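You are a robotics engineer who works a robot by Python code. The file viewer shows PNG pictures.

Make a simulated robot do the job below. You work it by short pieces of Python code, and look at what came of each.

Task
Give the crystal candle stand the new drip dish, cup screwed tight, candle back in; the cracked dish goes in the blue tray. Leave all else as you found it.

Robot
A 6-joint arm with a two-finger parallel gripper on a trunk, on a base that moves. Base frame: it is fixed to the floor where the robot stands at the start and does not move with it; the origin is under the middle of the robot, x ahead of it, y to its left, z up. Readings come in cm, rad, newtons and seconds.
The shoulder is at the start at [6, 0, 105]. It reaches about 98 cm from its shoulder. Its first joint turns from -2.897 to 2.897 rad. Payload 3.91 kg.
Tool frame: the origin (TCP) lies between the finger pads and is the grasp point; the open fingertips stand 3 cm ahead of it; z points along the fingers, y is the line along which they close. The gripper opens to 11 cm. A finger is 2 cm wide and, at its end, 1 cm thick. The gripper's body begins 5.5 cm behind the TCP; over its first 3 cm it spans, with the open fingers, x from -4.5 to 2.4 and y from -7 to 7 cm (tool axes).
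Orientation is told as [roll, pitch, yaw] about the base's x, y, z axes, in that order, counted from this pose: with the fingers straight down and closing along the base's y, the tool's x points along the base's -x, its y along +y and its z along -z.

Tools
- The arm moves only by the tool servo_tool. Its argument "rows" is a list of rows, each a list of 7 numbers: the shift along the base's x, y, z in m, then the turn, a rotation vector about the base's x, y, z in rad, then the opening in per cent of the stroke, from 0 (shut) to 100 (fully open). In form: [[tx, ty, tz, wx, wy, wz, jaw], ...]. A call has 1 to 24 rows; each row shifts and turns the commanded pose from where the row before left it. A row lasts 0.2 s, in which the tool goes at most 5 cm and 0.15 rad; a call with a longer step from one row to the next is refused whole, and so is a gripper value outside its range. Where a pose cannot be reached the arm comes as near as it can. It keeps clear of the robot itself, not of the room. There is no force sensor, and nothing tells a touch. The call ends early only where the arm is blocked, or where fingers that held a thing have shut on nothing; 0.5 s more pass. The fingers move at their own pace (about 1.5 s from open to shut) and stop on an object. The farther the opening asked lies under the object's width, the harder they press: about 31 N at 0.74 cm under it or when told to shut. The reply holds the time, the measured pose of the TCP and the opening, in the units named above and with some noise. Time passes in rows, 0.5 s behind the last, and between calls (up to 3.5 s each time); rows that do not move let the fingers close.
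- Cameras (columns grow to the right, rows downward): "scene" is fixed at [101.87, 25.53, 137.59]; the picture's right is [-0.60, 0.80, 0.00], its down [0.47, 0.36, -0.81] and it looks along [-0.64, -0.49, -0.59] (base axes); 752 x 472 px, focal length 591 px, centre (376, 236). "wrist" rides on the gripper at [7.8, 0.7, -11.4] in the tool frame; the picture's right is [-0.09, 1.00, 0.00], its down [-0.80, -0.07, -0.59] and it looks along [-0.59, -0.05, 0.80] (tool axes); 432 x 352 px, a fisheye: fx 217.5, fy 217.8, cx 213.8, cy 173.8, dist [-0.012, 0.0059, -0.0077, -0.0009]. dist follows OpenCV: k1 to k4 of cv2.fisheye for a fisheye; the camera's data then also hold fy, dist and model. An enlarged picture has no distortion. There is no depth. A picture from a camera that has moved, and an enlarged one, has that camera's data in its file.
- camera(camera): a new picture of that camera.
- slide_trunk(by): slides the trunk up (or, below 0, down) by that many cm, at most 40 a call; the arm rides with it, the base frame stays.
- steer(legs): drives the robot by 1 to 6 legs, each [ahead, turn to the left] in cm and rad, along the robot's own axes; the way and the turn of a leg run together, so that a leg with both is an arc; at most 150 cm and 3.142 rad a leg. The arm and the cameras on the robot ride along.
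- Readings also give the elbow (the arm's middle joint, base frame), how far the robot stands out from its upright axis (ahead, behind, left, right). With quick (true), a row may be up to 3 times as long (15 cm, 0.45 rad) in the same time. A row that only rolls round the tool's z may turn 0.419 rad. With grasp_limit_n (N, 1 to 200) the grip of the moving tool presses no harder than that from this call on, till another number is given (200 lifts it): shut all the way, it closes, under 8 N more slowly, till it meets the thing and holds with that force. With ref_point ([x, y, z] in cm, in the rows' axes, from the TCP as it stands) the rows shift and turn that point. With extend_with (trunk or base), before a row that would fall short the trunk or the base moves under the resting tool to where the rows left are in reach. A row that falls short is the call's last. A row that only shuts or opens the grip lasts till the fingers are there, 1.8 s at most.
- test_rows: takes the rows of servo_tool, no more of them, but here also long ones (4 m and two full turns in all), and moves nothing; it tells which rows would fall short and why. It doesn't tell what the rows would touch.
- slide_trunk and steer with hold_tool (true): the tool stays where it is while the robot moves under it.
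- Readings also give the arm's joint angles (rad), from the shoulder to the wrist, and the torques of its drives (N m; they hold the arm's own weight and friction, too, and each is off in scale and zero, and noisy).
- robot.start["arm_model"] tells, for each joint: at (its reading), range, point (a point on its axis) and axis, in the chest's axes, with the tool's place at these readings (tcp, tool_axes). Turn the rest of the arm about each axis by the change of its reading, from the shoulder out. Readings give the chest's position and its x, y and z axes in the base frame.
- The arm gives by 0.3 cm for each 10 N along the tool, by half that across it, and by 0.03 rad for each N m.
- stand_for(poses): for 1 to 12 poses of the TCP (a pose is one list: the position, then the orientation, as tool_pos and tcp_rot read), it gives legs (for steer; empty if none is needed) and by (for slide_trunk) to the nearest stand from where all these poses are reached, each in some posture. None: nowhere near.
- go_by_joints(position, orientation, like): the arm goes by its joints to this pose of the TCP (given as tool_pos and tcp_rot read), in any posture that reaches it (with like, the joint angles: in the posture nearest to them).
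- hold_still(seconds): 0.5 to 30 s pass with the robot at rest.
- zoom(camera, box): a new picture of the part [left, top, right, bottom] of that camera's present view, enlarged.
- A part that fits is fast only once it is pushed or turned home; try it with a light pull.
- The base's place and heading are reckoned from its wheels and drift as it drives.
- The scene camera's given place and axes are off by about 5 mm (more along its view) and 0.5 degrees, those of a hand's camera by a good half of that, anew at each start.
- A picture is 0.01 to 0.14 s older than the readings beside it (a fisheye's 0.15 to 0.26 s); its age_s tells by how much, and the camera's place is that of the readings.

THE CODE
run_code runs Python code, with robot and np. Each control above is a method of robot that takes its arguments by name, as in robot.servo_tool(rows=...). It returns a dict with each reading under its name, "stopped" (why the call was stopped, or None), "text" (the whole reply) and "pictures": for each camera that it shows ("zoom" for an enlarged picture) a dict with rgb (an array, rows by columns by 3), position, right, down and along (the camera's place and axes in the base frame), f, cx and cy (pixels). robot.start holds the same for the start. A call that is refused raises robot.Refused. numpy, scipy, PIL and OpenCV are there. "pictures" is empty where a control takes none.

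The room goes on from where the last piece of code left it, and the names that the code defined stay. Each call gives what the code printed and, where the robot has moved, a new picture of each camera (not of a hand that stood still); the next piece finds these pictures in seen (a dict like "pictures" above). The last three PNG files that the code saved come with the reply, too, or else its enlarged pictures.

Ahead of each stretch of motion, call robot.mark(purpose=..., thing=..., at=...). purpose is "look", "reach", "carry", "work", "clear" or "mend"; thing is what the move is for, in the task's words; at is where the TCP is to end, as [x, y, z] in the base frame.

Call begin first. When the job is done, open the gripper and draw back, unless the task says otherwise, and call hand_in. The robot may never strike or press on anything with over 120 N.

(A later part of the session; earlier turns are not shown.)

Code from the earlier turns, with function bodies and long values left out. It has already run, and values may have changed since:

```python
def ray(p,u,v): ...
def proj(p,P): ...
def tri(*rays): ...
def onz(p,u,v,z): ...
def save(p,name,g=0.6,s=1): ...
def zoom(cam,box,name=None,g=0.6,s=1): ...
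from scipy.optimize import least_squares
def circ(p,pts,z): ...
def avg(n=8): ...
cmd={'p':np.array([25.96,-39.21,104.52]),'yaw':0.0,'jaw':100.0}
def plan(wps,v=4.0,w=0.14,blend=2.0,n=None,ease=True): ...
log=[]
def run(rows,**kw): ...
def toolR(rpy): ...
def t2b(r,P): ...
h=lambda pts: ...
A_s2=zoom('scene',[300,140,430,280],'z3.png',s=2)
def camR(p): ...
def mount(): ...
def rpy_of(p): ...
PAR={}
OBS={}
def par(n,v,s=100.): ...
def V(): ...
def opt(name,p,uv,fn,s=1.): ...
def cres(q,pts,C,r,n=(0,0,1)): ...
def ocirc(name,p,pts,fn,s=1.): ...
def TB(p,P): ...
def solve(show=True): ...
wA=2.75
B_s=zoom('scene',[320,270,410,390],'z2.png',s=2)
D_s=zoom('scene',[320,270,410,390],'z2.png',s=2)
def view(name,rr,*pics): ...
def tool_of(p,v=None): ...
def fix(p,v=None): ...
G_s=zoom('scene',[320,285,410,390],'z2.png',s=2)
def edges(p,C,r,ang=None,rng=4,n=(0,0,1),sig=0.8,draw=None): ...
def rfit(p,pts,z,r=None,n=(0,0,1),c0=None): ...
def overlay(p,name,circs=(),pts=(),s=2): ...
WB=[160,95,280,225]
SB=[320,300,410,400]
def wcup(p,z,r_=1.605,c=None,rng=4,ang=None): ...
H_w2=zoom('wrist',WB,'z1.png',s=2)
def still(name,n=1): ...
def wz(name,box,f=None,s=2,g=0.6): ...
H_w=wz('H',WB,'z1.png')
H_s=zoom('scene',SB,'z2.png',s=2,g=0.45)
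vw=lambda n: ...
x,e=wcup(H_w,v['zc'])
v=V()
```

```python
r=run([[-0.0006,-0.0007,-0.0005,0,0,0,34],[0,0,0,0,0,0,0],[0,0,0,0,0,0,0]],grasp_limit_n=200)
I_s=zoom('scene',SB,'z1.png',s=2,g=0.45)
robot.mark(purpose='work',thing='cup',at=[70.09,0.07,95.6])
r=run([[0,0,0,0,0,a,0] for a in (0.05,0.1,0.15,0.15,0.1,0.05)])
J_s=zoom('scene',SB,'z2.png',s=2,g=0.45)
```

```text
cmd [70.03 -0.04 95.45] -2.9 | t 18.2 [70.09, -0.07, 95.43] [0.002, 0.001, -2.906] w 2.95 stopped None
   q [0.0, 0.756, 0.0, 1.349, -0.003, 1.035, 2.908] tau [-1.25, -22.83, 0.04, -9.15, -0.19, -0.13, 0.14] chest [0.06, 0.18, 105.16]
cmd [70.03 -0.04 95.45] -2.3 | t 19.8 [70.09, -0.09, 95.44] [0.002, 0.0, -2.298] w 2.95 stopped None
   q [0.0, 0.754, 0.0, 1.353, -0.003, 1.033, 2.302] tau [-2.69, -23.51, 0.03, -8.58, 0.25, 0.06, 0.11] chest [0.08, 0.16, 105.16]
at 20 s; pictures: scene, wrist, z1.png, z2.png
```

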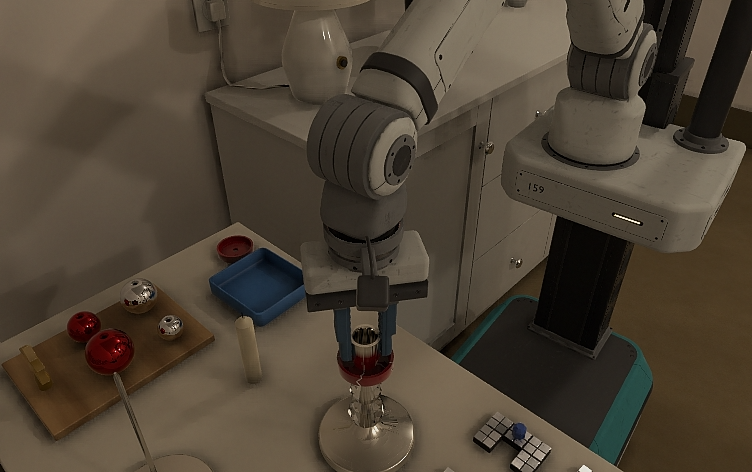

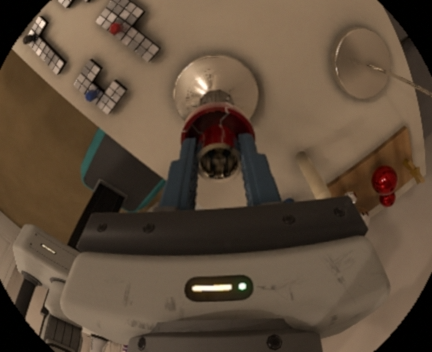

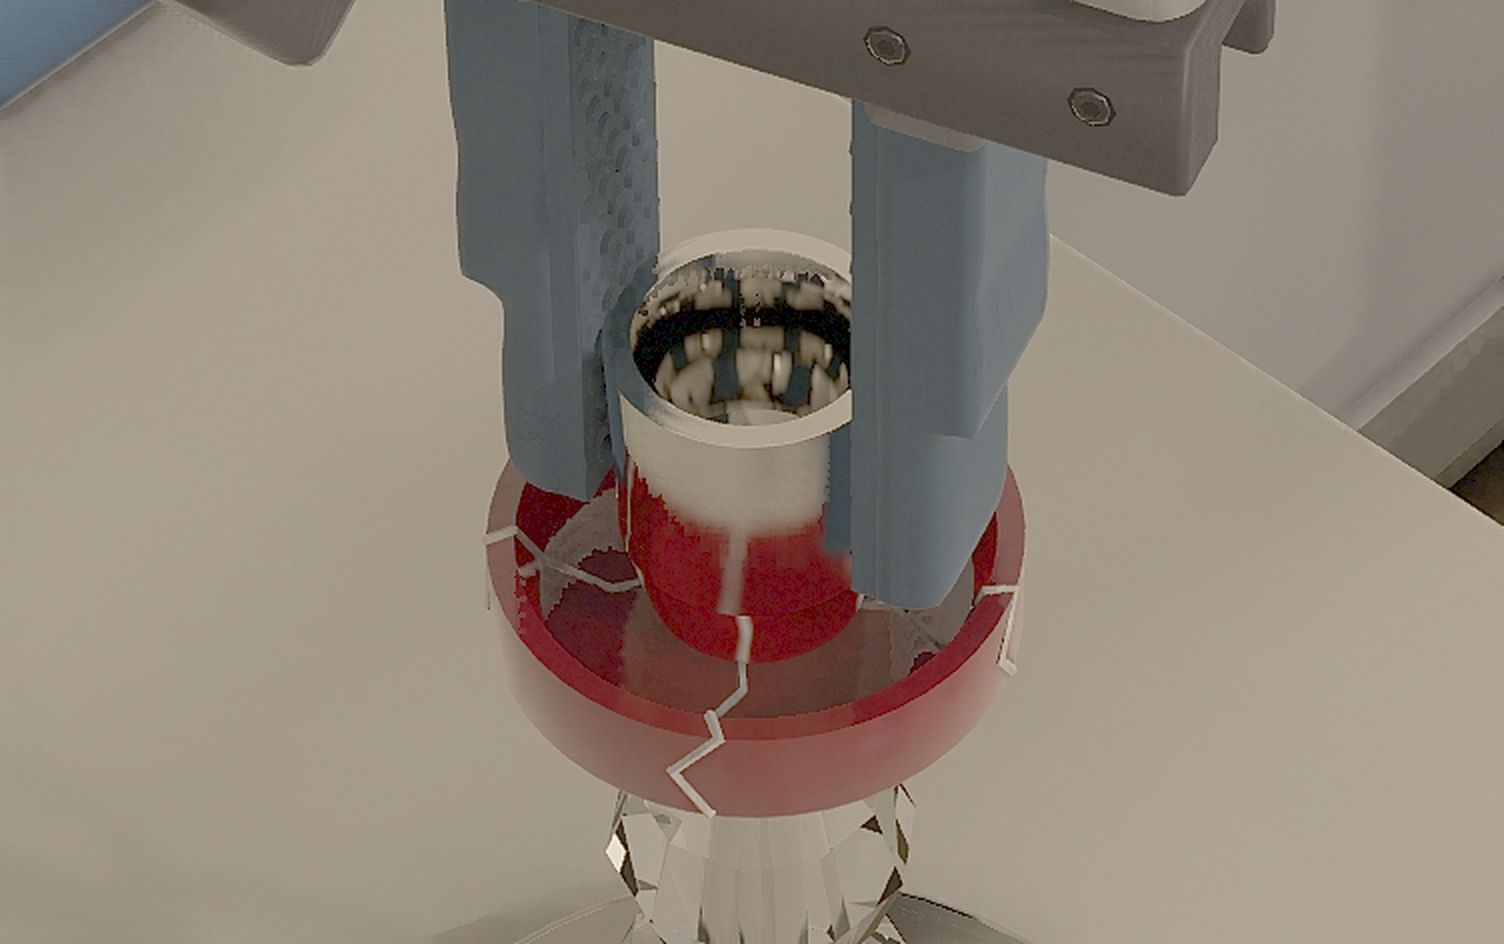

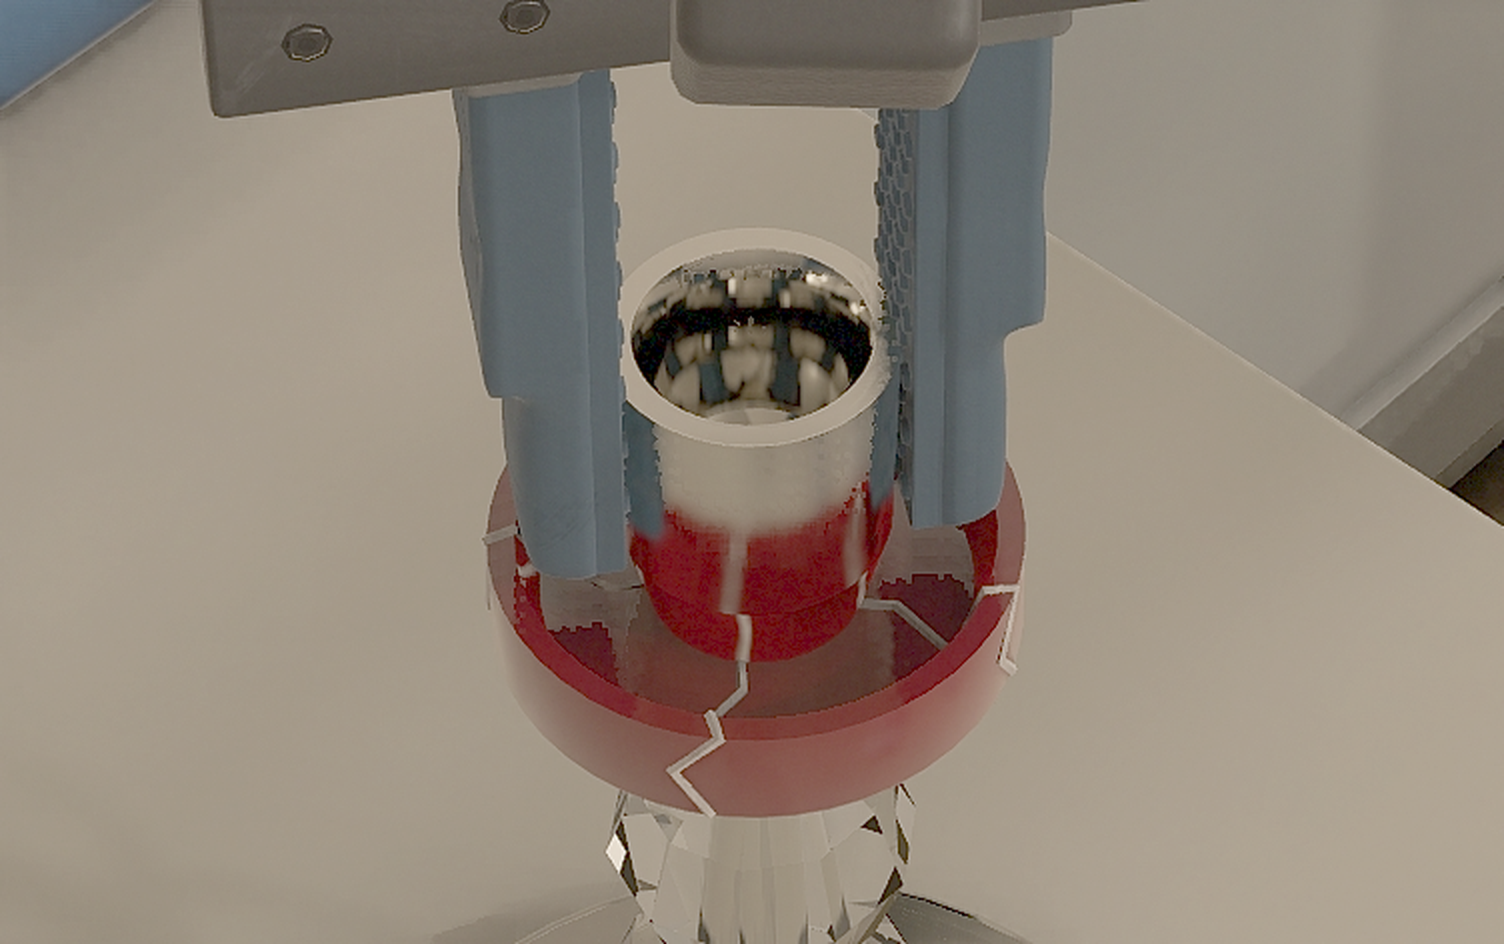

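```python
def turn(a,dz=0,jaw=None,w=0.36,dxy=(0,0)):
    jaw=cmd['jaw'] if jaw is None else jaw
    s=np.sign(a); rest=abs(a)-0.24; n=int(np.ceil(rest/w))
    e=[dxy[0]/200,dxy[1]/200,dz/200,0,0,s*0.12,jaw]
    return [e]+[[0,0,0,0,0,s*rest/n,jaw]]*n+[e]
r=run(turn(2.9,0.1))
K_s=zoom('scene',SB,'z2.png',s=2,g=0.45)
```

```text
cmd [70.03 -0.04 95.55] 0.6 | t 22.1 [69.95, 0.13, 95.43] [0.002, -0.001, 0.595] w 2.95 stopped None
   q [0.0, 0.756, 0.0, 1.346, 0.003, 1.04, -0.599] tau [0.05, -24.42, 0.15, -8.55, -0.36, 0.1, 0.09] chest [0.16, 0.04, 104.98]
at 22 s; pictures: scene, wrist, z2.png
```

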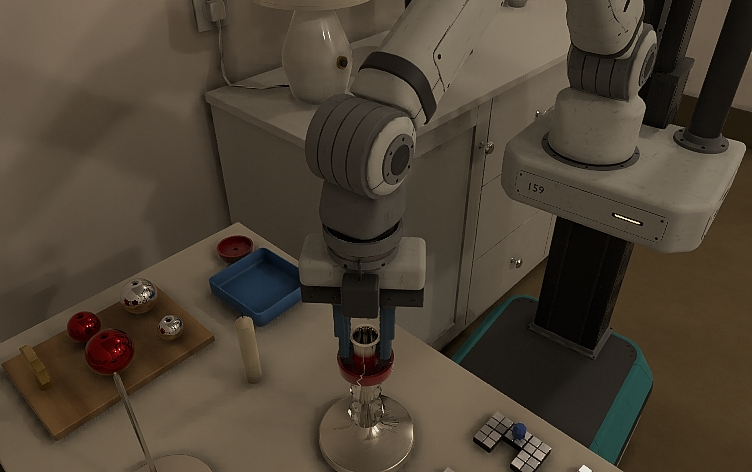

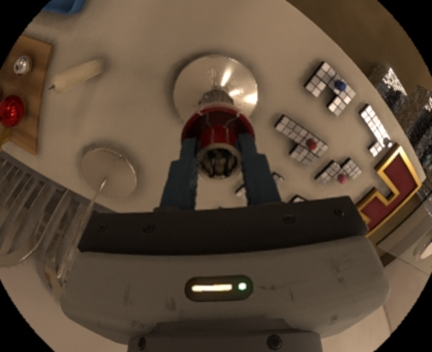

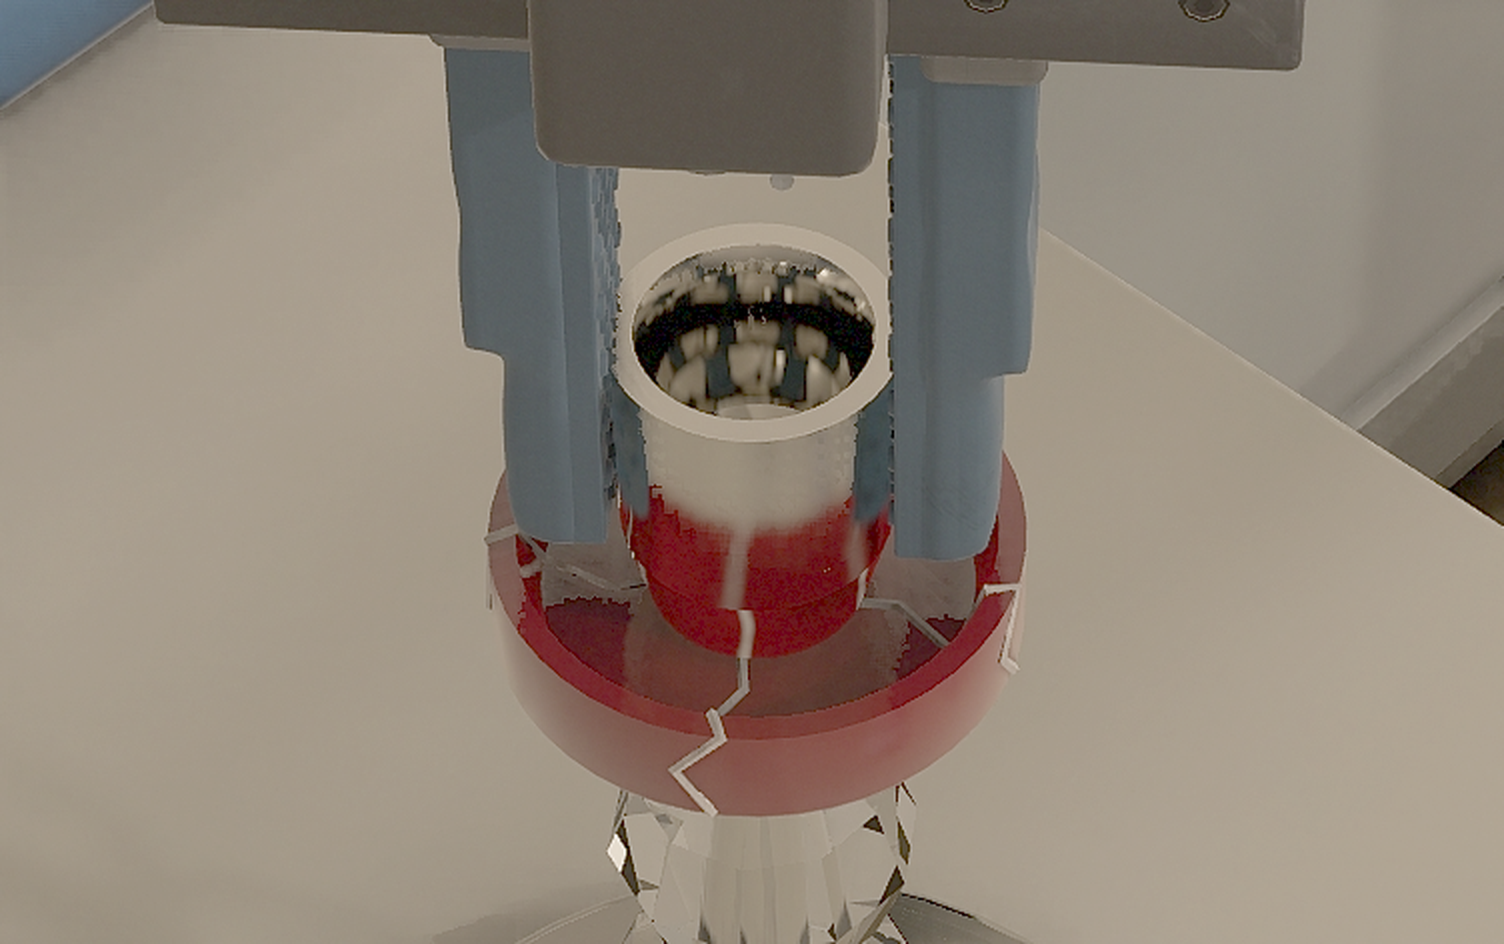

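```python
def zfit(p,r_,z0,ang,c=None,rng=4):
    v=V(); c=np.array(v['st'] if c is None else c); q=fix(p); lat=np.array(q['right'][:2])
    e=edges(p,[*c,z0],r_,ang,rng=rng)
    fn=lambda x:cres(q,e,[*(c+lat*x[0]),x[1]],r_)
    s=least_squares(fn,[0,z0],loss='cauchy',f_scale=0.4); return np.round(s.x,3),int((np.abs(fn(s.x))<0.7).sum()),len(e)
def state(p,zc):
    return 'cup',zfit(p,1.292,zc,None),'dish',zfit(p,2.93,90.8,np.arange(-20,100,6),rng=6)
for p in (H_s,I_s,J_s,K_s): print(state(p,95.03))
r=run(turn(2.3,0.2))
L_s=zoom('scene',SB,'z2.png',s=2,g=0.45); print(state(L_s,95.17))
```

```text
('cup', (array([ 0.001, 94.999]), 35, 35), 'dish', (array([ 0.002, 90.774]), 17, 20))
('cup', (array([-0.001, 94.999]), 26, 32), 'dish', (array([ 0.002, 90.773]), 17, 20))
('cup', (array([ 0.002, 95.014]), 29, 35), 'dish', (array([ 0.004, 90.779]), 17, 20))
('cup', (array([ 0.021, 95.086]), 28, 33), 'dish', (array([ 0.017, 90.786]), 18, 20))
cmd [70.03 -0.04 95.75] 2.9 | t 24.0 [69.9, 0.12, 95.48] [0.004, 0.0, 2.902] w 2.95 stopped None
   q [-0.002, 0.754, 0.0, 1.349, -0.005, 1.04, -2.897] tau [-1.22, -26.54, 0.05, -11.01, -0.08, -0.29, 0.14] chest [0.14, 0.02, 104.97]
('cup', (array([ 0.005, 95.115]), 16, 18), 'dish', (array([ 0.015, 90.768]), 18, 20))
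at 24 s; pictures: scene, wrist, z2.png
```

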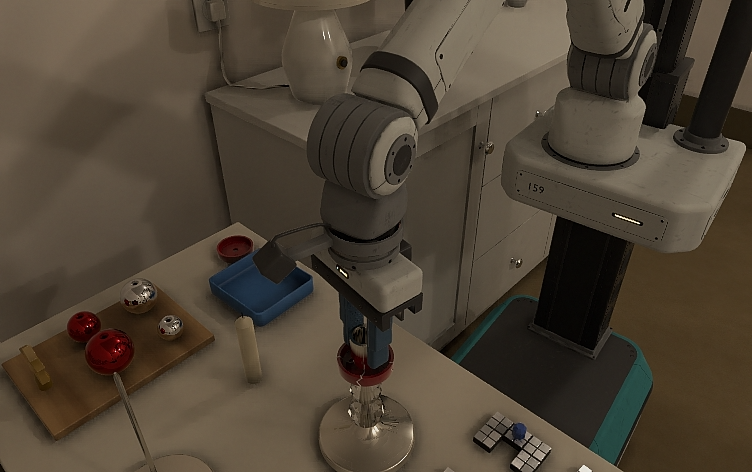

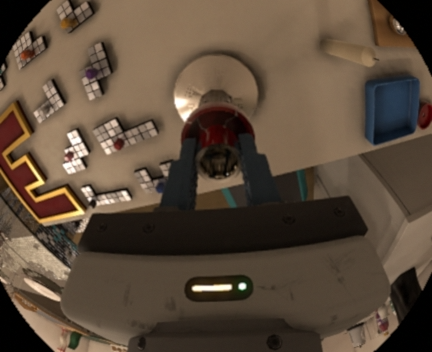

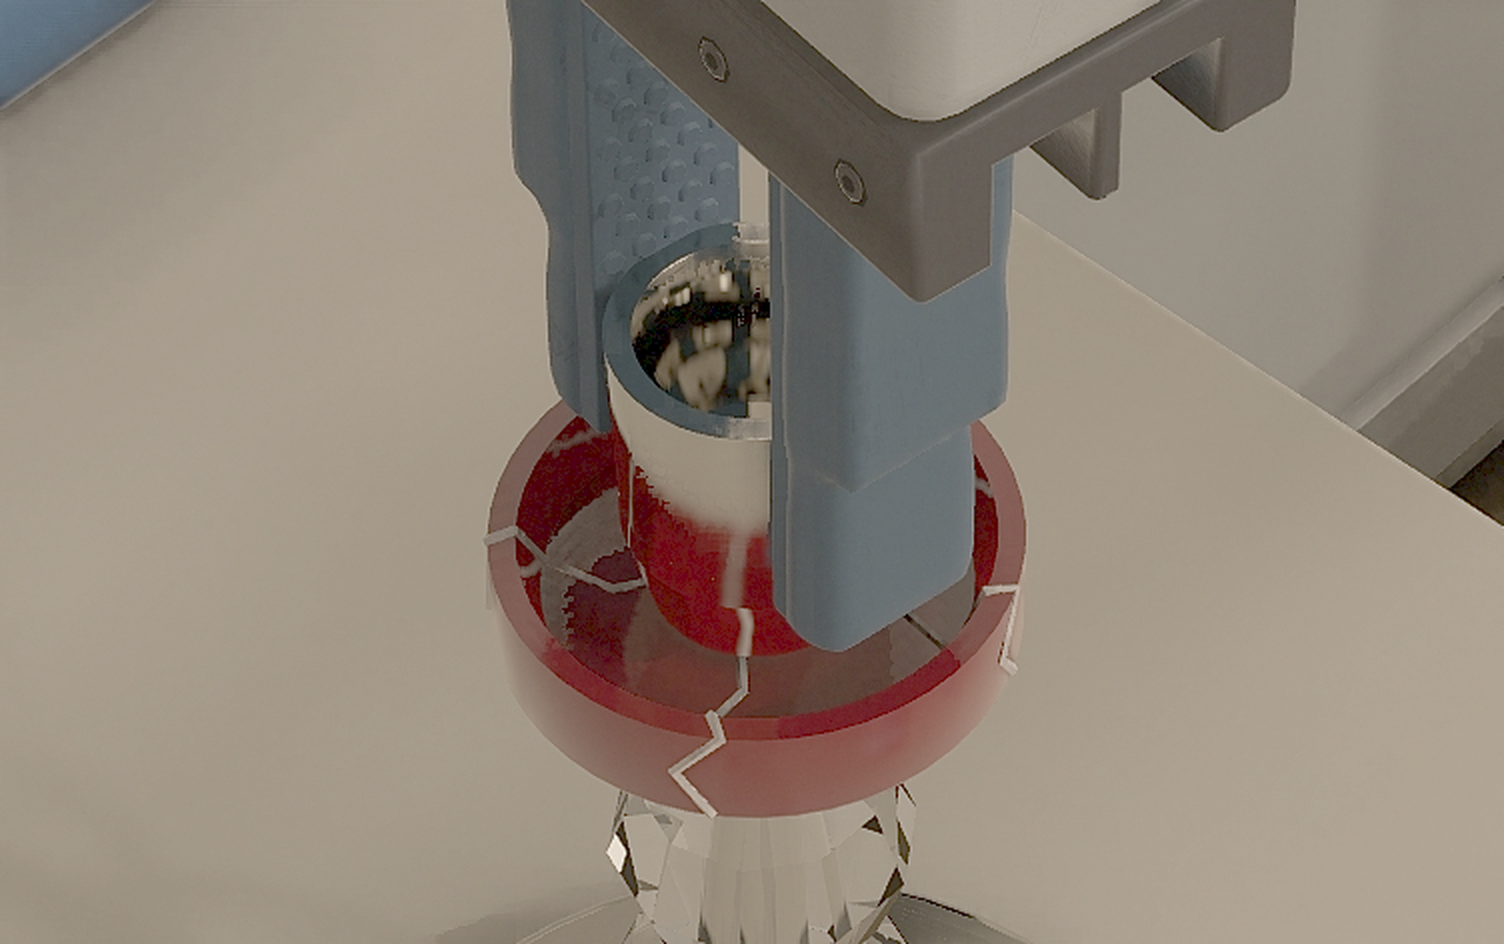

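```python
r=run([[0,0,-0.0012,0,0,0,0],[0,0,0,0,0,0,38]]+turn(-5.8,0,38,w=0.41))
r=run([[0,0,0,0,0,0,0],[0,0,0,0,0,0,0]]+turn(3.5,0.22,0))
M_s=zoom('scene',SB,'z2.png',s=2,g=0.45); print(state(M_s,95.2))
```

```text
cmd [70.03 -0.04 95.63] -2.9 | t 28.2 [70.0, 0.01, 95.65] [-0.001, -0.002, -2.903] w 4.17 stopped None
   q [0.0, 0.754, 0.0, 1.347, -0.002, 1.042, 2.904] tau [-0.64, -24.66, 0.19, -9.7, -0.07, -0.32, 0.08] chest [0.12, 0.04, 104.98]
cmd [70.03 -0.04 95.85] 0.6 | t 31.8 [70.12, 0.09, 95.62] [0.001, 0.002, 0.6] w 3.01 stopped None
   q [0.0, 0.756, 0.0, 1.342, -0.002, 1.047, -0.6] tau [-1.32, -26.64, 0.04, -11.53, -0.1, -0.31, 0.17] chest [0.14, 0.02, 104.98]
('cup', (array([ 0.012, 95.179]), 34, 36), 'dish', (array([ 0.018, 90.768]), 19, 20))
at 32 s; pictures: scene, wrist, z2.png
```

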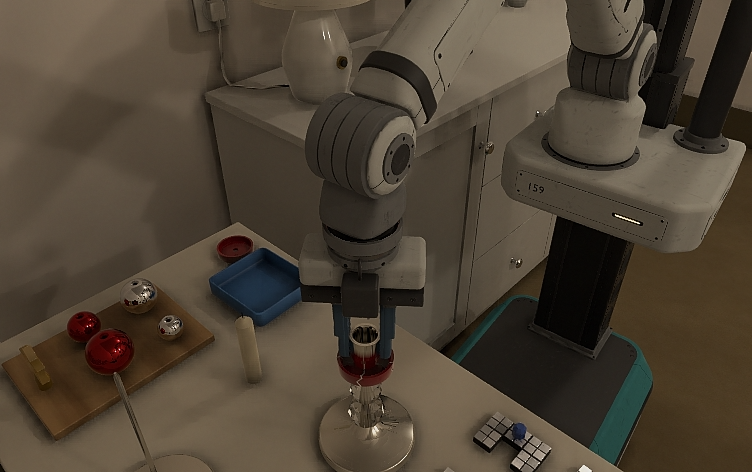

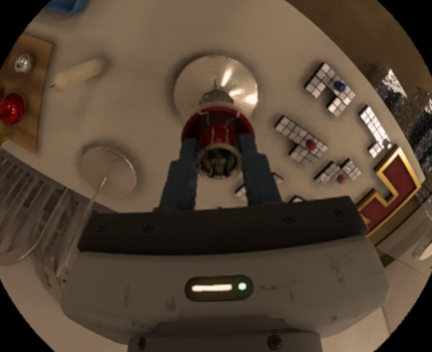

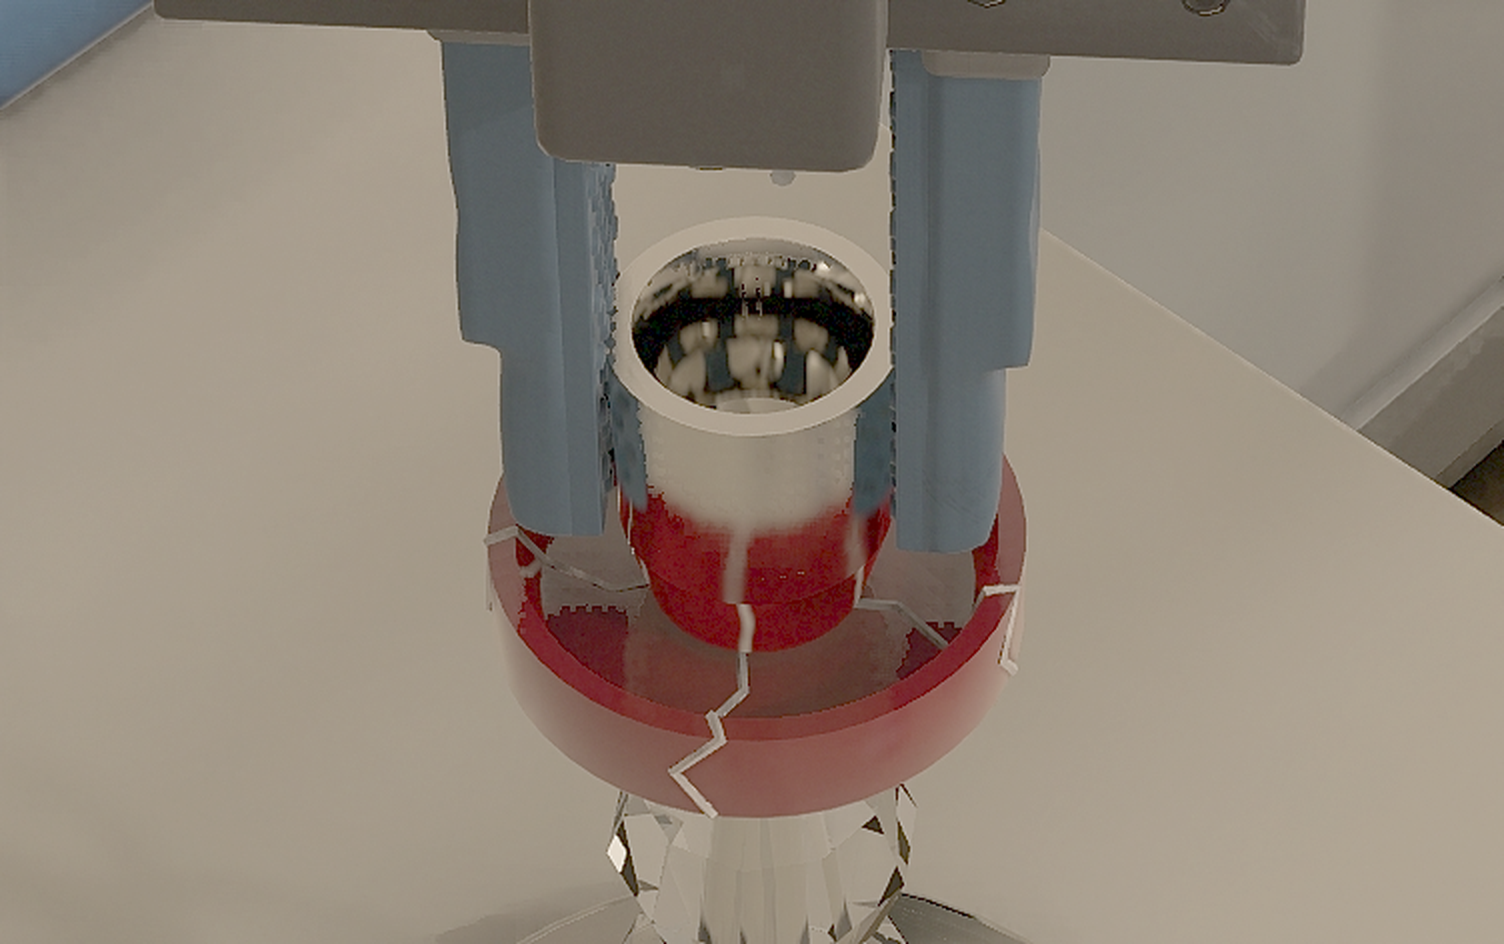

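```python
r=run(turn(2.3,0.05,0))
N_s=zoom('scene',SB,'z2.png',s=2,g=0.45); print(state(N_s,95.27))
```

```text
cmd [70.03 -0.04 95.9 ] 2.9 | t 33.7 [70.09, 0.08, 95.67] [0.001, -0.002, 2.901] w 2.98 stopped None
   q [0.0, 0.754, 0.0, 1.344, -0.002, 1.045, -2.899] tau [-1.11, -27.87, 0.06, -11.71, 0.01, -0.86, 0.09] chest [0.14, 0.02, 104.98]
('cup', (array([ 0.002, 95.231]), 15, 22), 'dish', (array([ 0.017, 90.767]), 18, 20))
at 34 s; pictures: scene, wrist, z2.png
```

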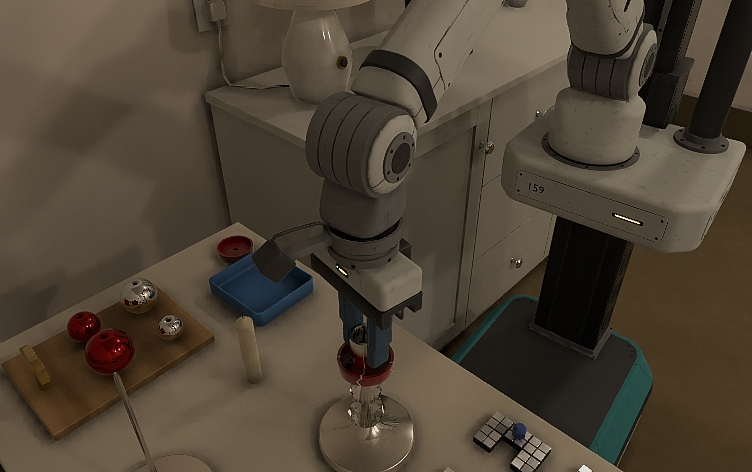

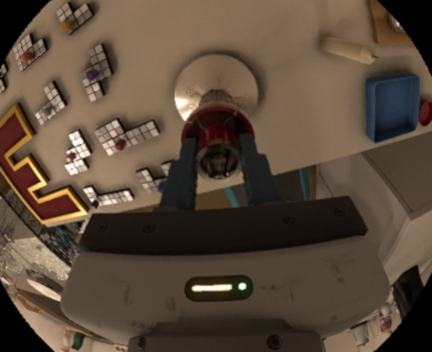

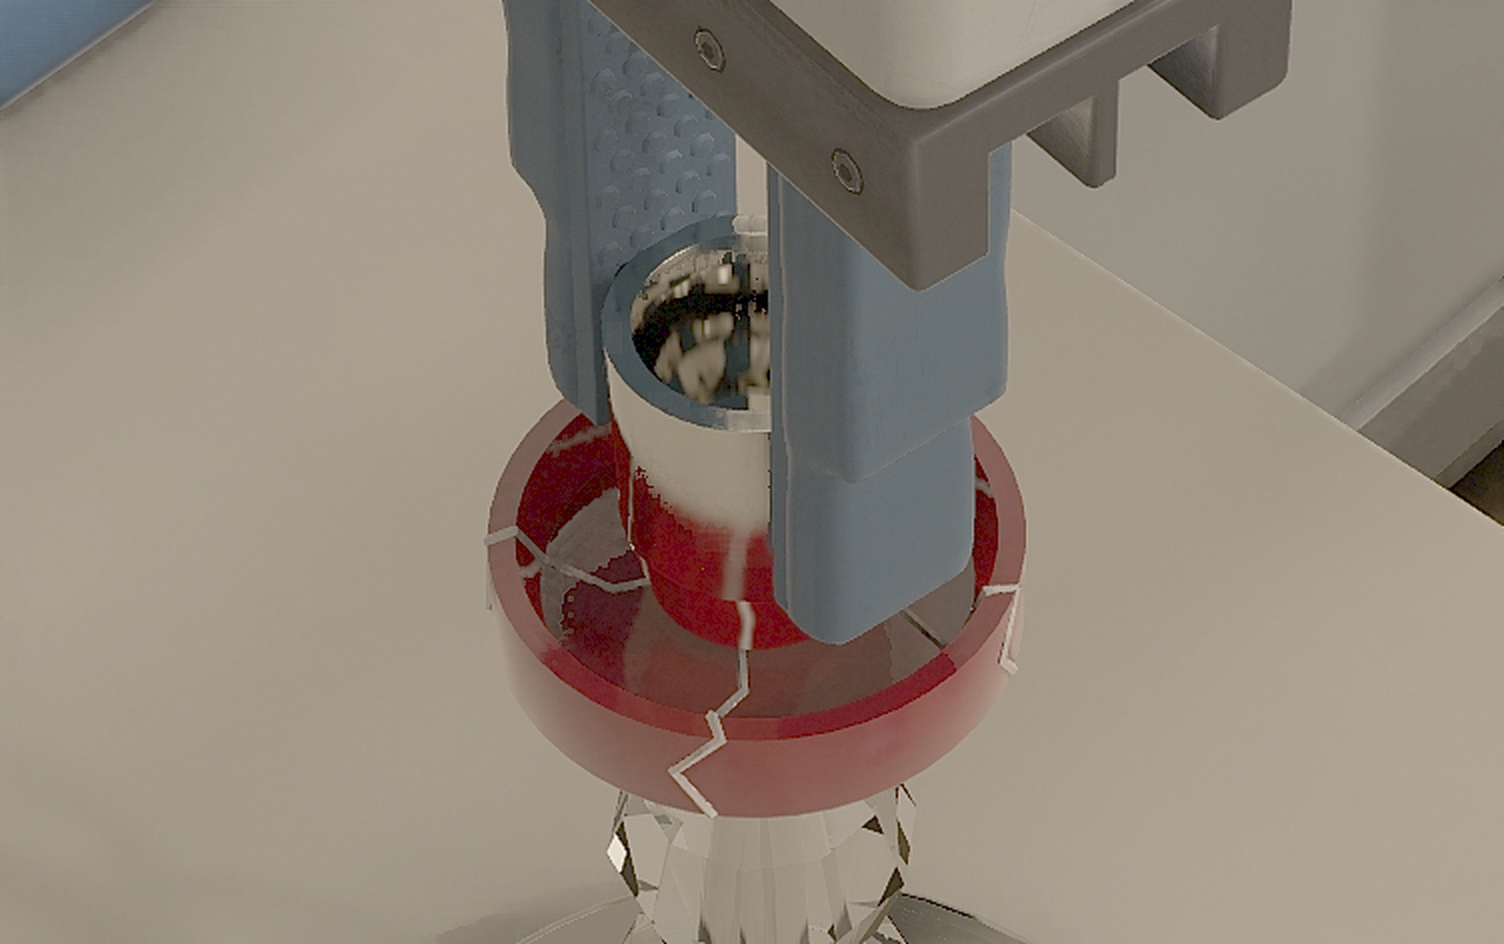

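```python
r=run([[0,0,-0.0013,0,0,0,0],[0,0,0,0,0,0,38]]+turn(-5.8,0,38,w=0.41))
r=run([[0,0,0,0,0,0,0],[0,0,0,0,0,0,0]]+turn(3.0,0.21,0))
O_s=zoom('scene',SB,'z2.png',s=2,g=0.45); print(state(O_s,95.3),state(O_s,95.45))
```

```text
cmd [70.03 -0.04 95.77] -2.9 | t 37.9 [69.91, 0.04, 95.74] [0.0, -0.004, -2.896] w 4.2 stopped None
   q [-0.002, 0.752, 0.0, 1.347, 0.0, 1.045, 2.899] tau [-1.1, -23.78, 0.12, -9.83, -0.17, -0.24, 0.08] chest [0.12, 0.03, 104.98]
cmd [70.03 -0.04 95.98] 0.1 | t 41.1 [70.01, 0.03, 95.81] [0.001, -0.003, 0.102] w 3.06 stopped None
   q [0.0, 0.75, 0.0, 1.347, 0.0, 1.042, -0.101] tau [-0.25, -26.52, 0.06, -10.41, -0.2, -0.06, 0.12] chest [0.17, 0.03, 104.98]
('cup', (array([ 0.018, 95.295]), 19, 28), 'dish', (array([ 0.028, 90.765]), 18, 20)) ('cup', (array([-0.068, 95.486]), 7, 19), 'dish', (array([ 0.028, 90.765]), 18, 20))
at 41 s; pictures: scene, wrist, z2.png
```

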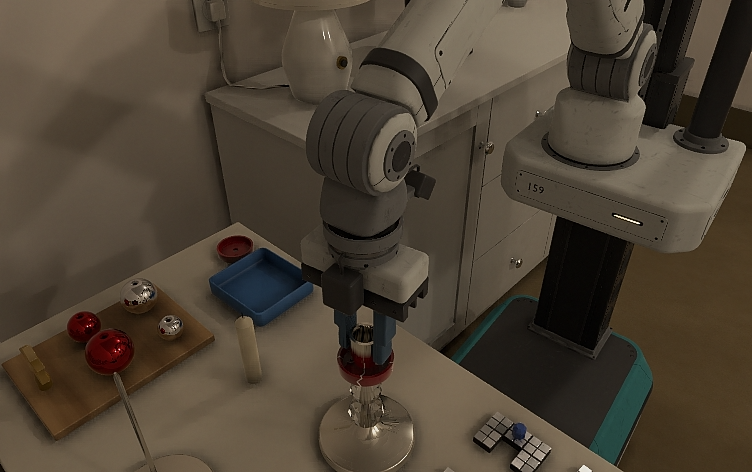

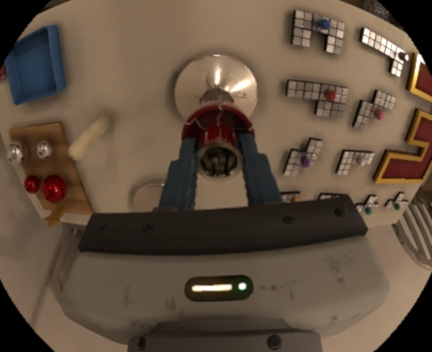

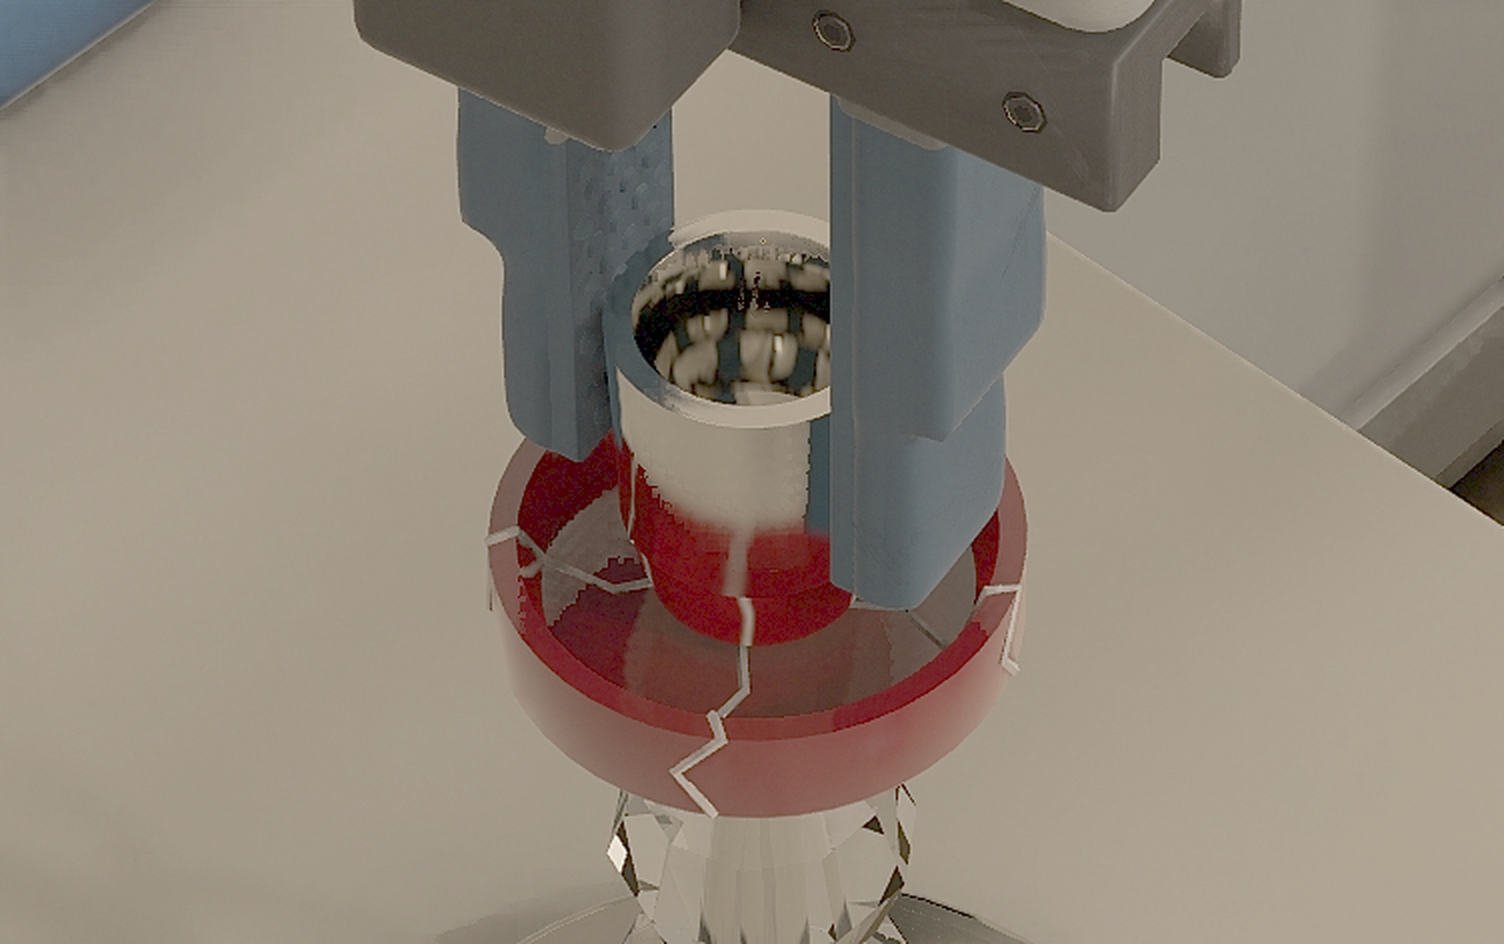

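```python
r=run(turn(2.8,0.06,0))
P_s=zoom('scene',SB,'z2.png',s=2,g=0.45); print(state(P_s,95.35),state(P_s,95.5))
```

```text
cmd [70.03 -0.04 96.04] 2.9 | t 43.4 [69.82, -0.08, 95.94] [-0.002, -0.003, 2.906] w 3.06 stopped None
   q [0.0, 0.749, 0.0, 1.351, 0.002, 1.044, -2.908] tau [-3.07, -28.02, -0.02, -12.42, 0.29, -0.64, 0.13] chest [0.14, -0.0, 104.98]
('cup', (array([-0.016, 95.416]), 14, 21), 'dish', (array([ 0.005, 90.859]), 19, 20)) ('cup', (array([-0.011, 95.419]), 13, 21), 'dish', (array([ 0.005, 90.859]), 19, 20))
at 43 s; pictures: scene, wrist, z2.png
```

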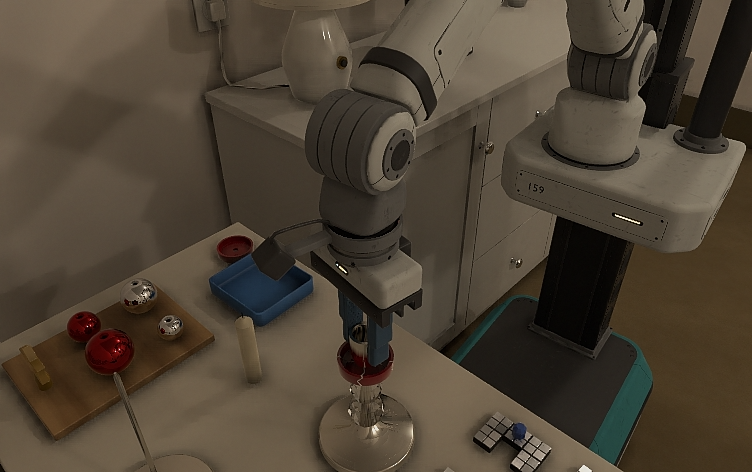

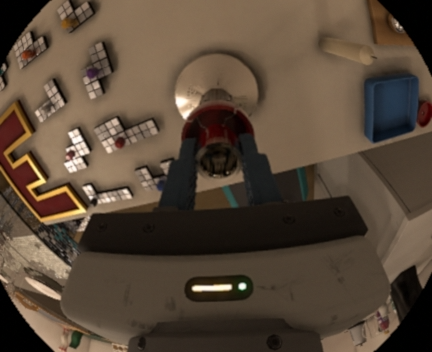

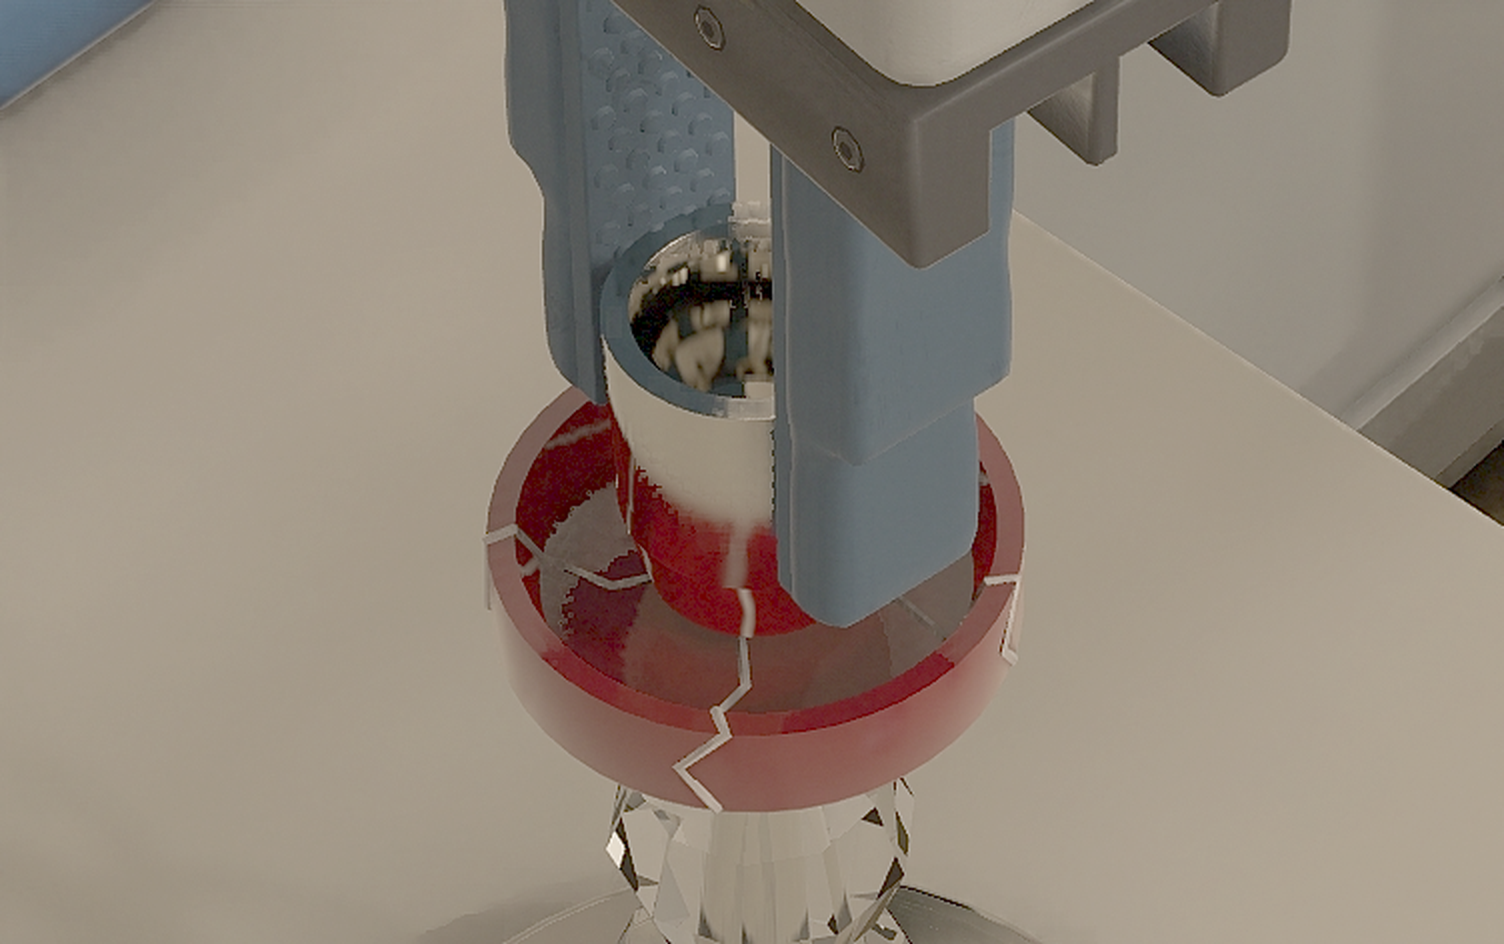

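```python
r=run([[0,0,-0.002,0,0,0,0],[0,0,0,0,0,0,0],[0,0,0,0,0,0,38]]+turn(-5.8,0,38,w=0.41))
Q0=zoom('scene',SB,'z1.png',s=2,g=0.45); print(state(Q0,95.35))
```

```text
cmd [70.03 -0.04 95.84] -2.9 | t 47.9 [69.86, -0.06, 95.78] [-0.002, -0.002, -2.897] w 4.18 stopped None
   q [0.0, 0.752, 0.0, 1.346, 0.0, 1.047, 2.896] tau [-0.99, -23.95, 0.07, -9.66, -0.14, -0.14, 0.17] chest [0.13, 0.02, 104.98]
('cup', (array([ 0.002, 95.448]), 28, 35), 'dish', (array([ 0.016, 90.878]), 18, 20))
at 48 s; pictures: scene, wrist, z1.png
```

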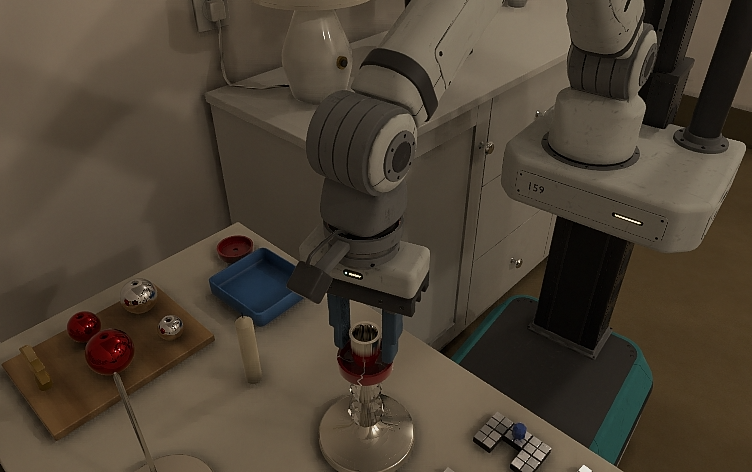

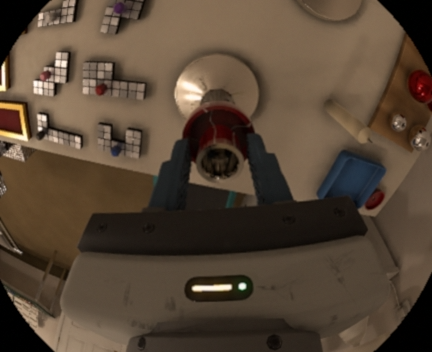

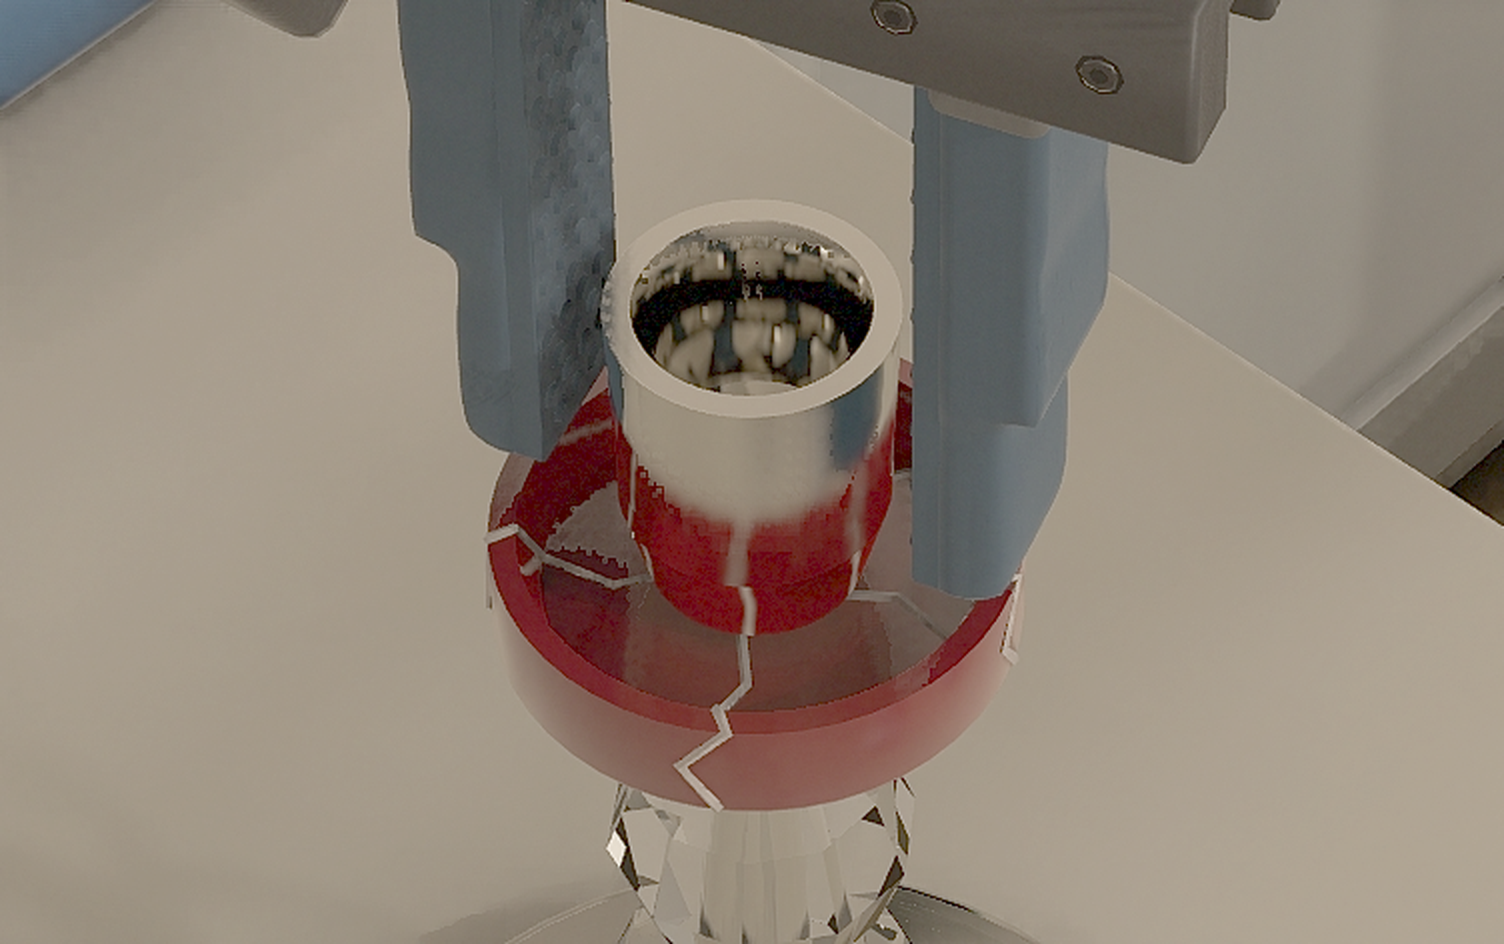

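```python
def dishxy(p,c):
    e=edges(p,[*c,90.772],2.93,np.arange(-30,110,5),rng=5); x,ok=rfit(p,e,90.772,2.93,c0=c); return x,ok.sum()
print(dishxy(H_s,v['st'])); ST,n=dishxy(Q0,[70,0]); print(ST,n, zfit(Q0,1.292,95.35,None,ST))
r=run([[0,0,0,0,0,0,0],[0,0,0,0,0,0,0]]+turn(3.5,0.16,0))
Q_s=zoom('scene',SB,'z2.png',s=2,g=0.45); ST,n=dishxy(Q_s,ST); print(ST,n,zfit(Q_s,1.292,95.42,None,ST),zfit(Q_s,1.292,95.55,None,ST))
```

```text
(array([70.086,  0.072]), np.int64(26))
[70.012  0.02 ] 24 (array([-0.011, 95.354]), 32, 35)
cmd [70.03 -0.04 96.  ] 0.6 | t 51.5 [69.84, -0.07, 95.83] [-0.004, 0.003, 0.607] w 3.09 stopped None
   q [-0.002, 0.747, 0.0, 1.351, -0.005, 1.042, -0.602] tau [-2.91, -26.27, -0.02, -11.27, 0.34, -0.13, 0.14] chest [0.16, -0.0, 104.97]
[70.012  0.06 ] 23 (array([-0.008, 95.425]), 34, 36) (array([-0.006, 95.433]), 24, 26)
at 51 s; pictures: scene, wrist, z2.png
```

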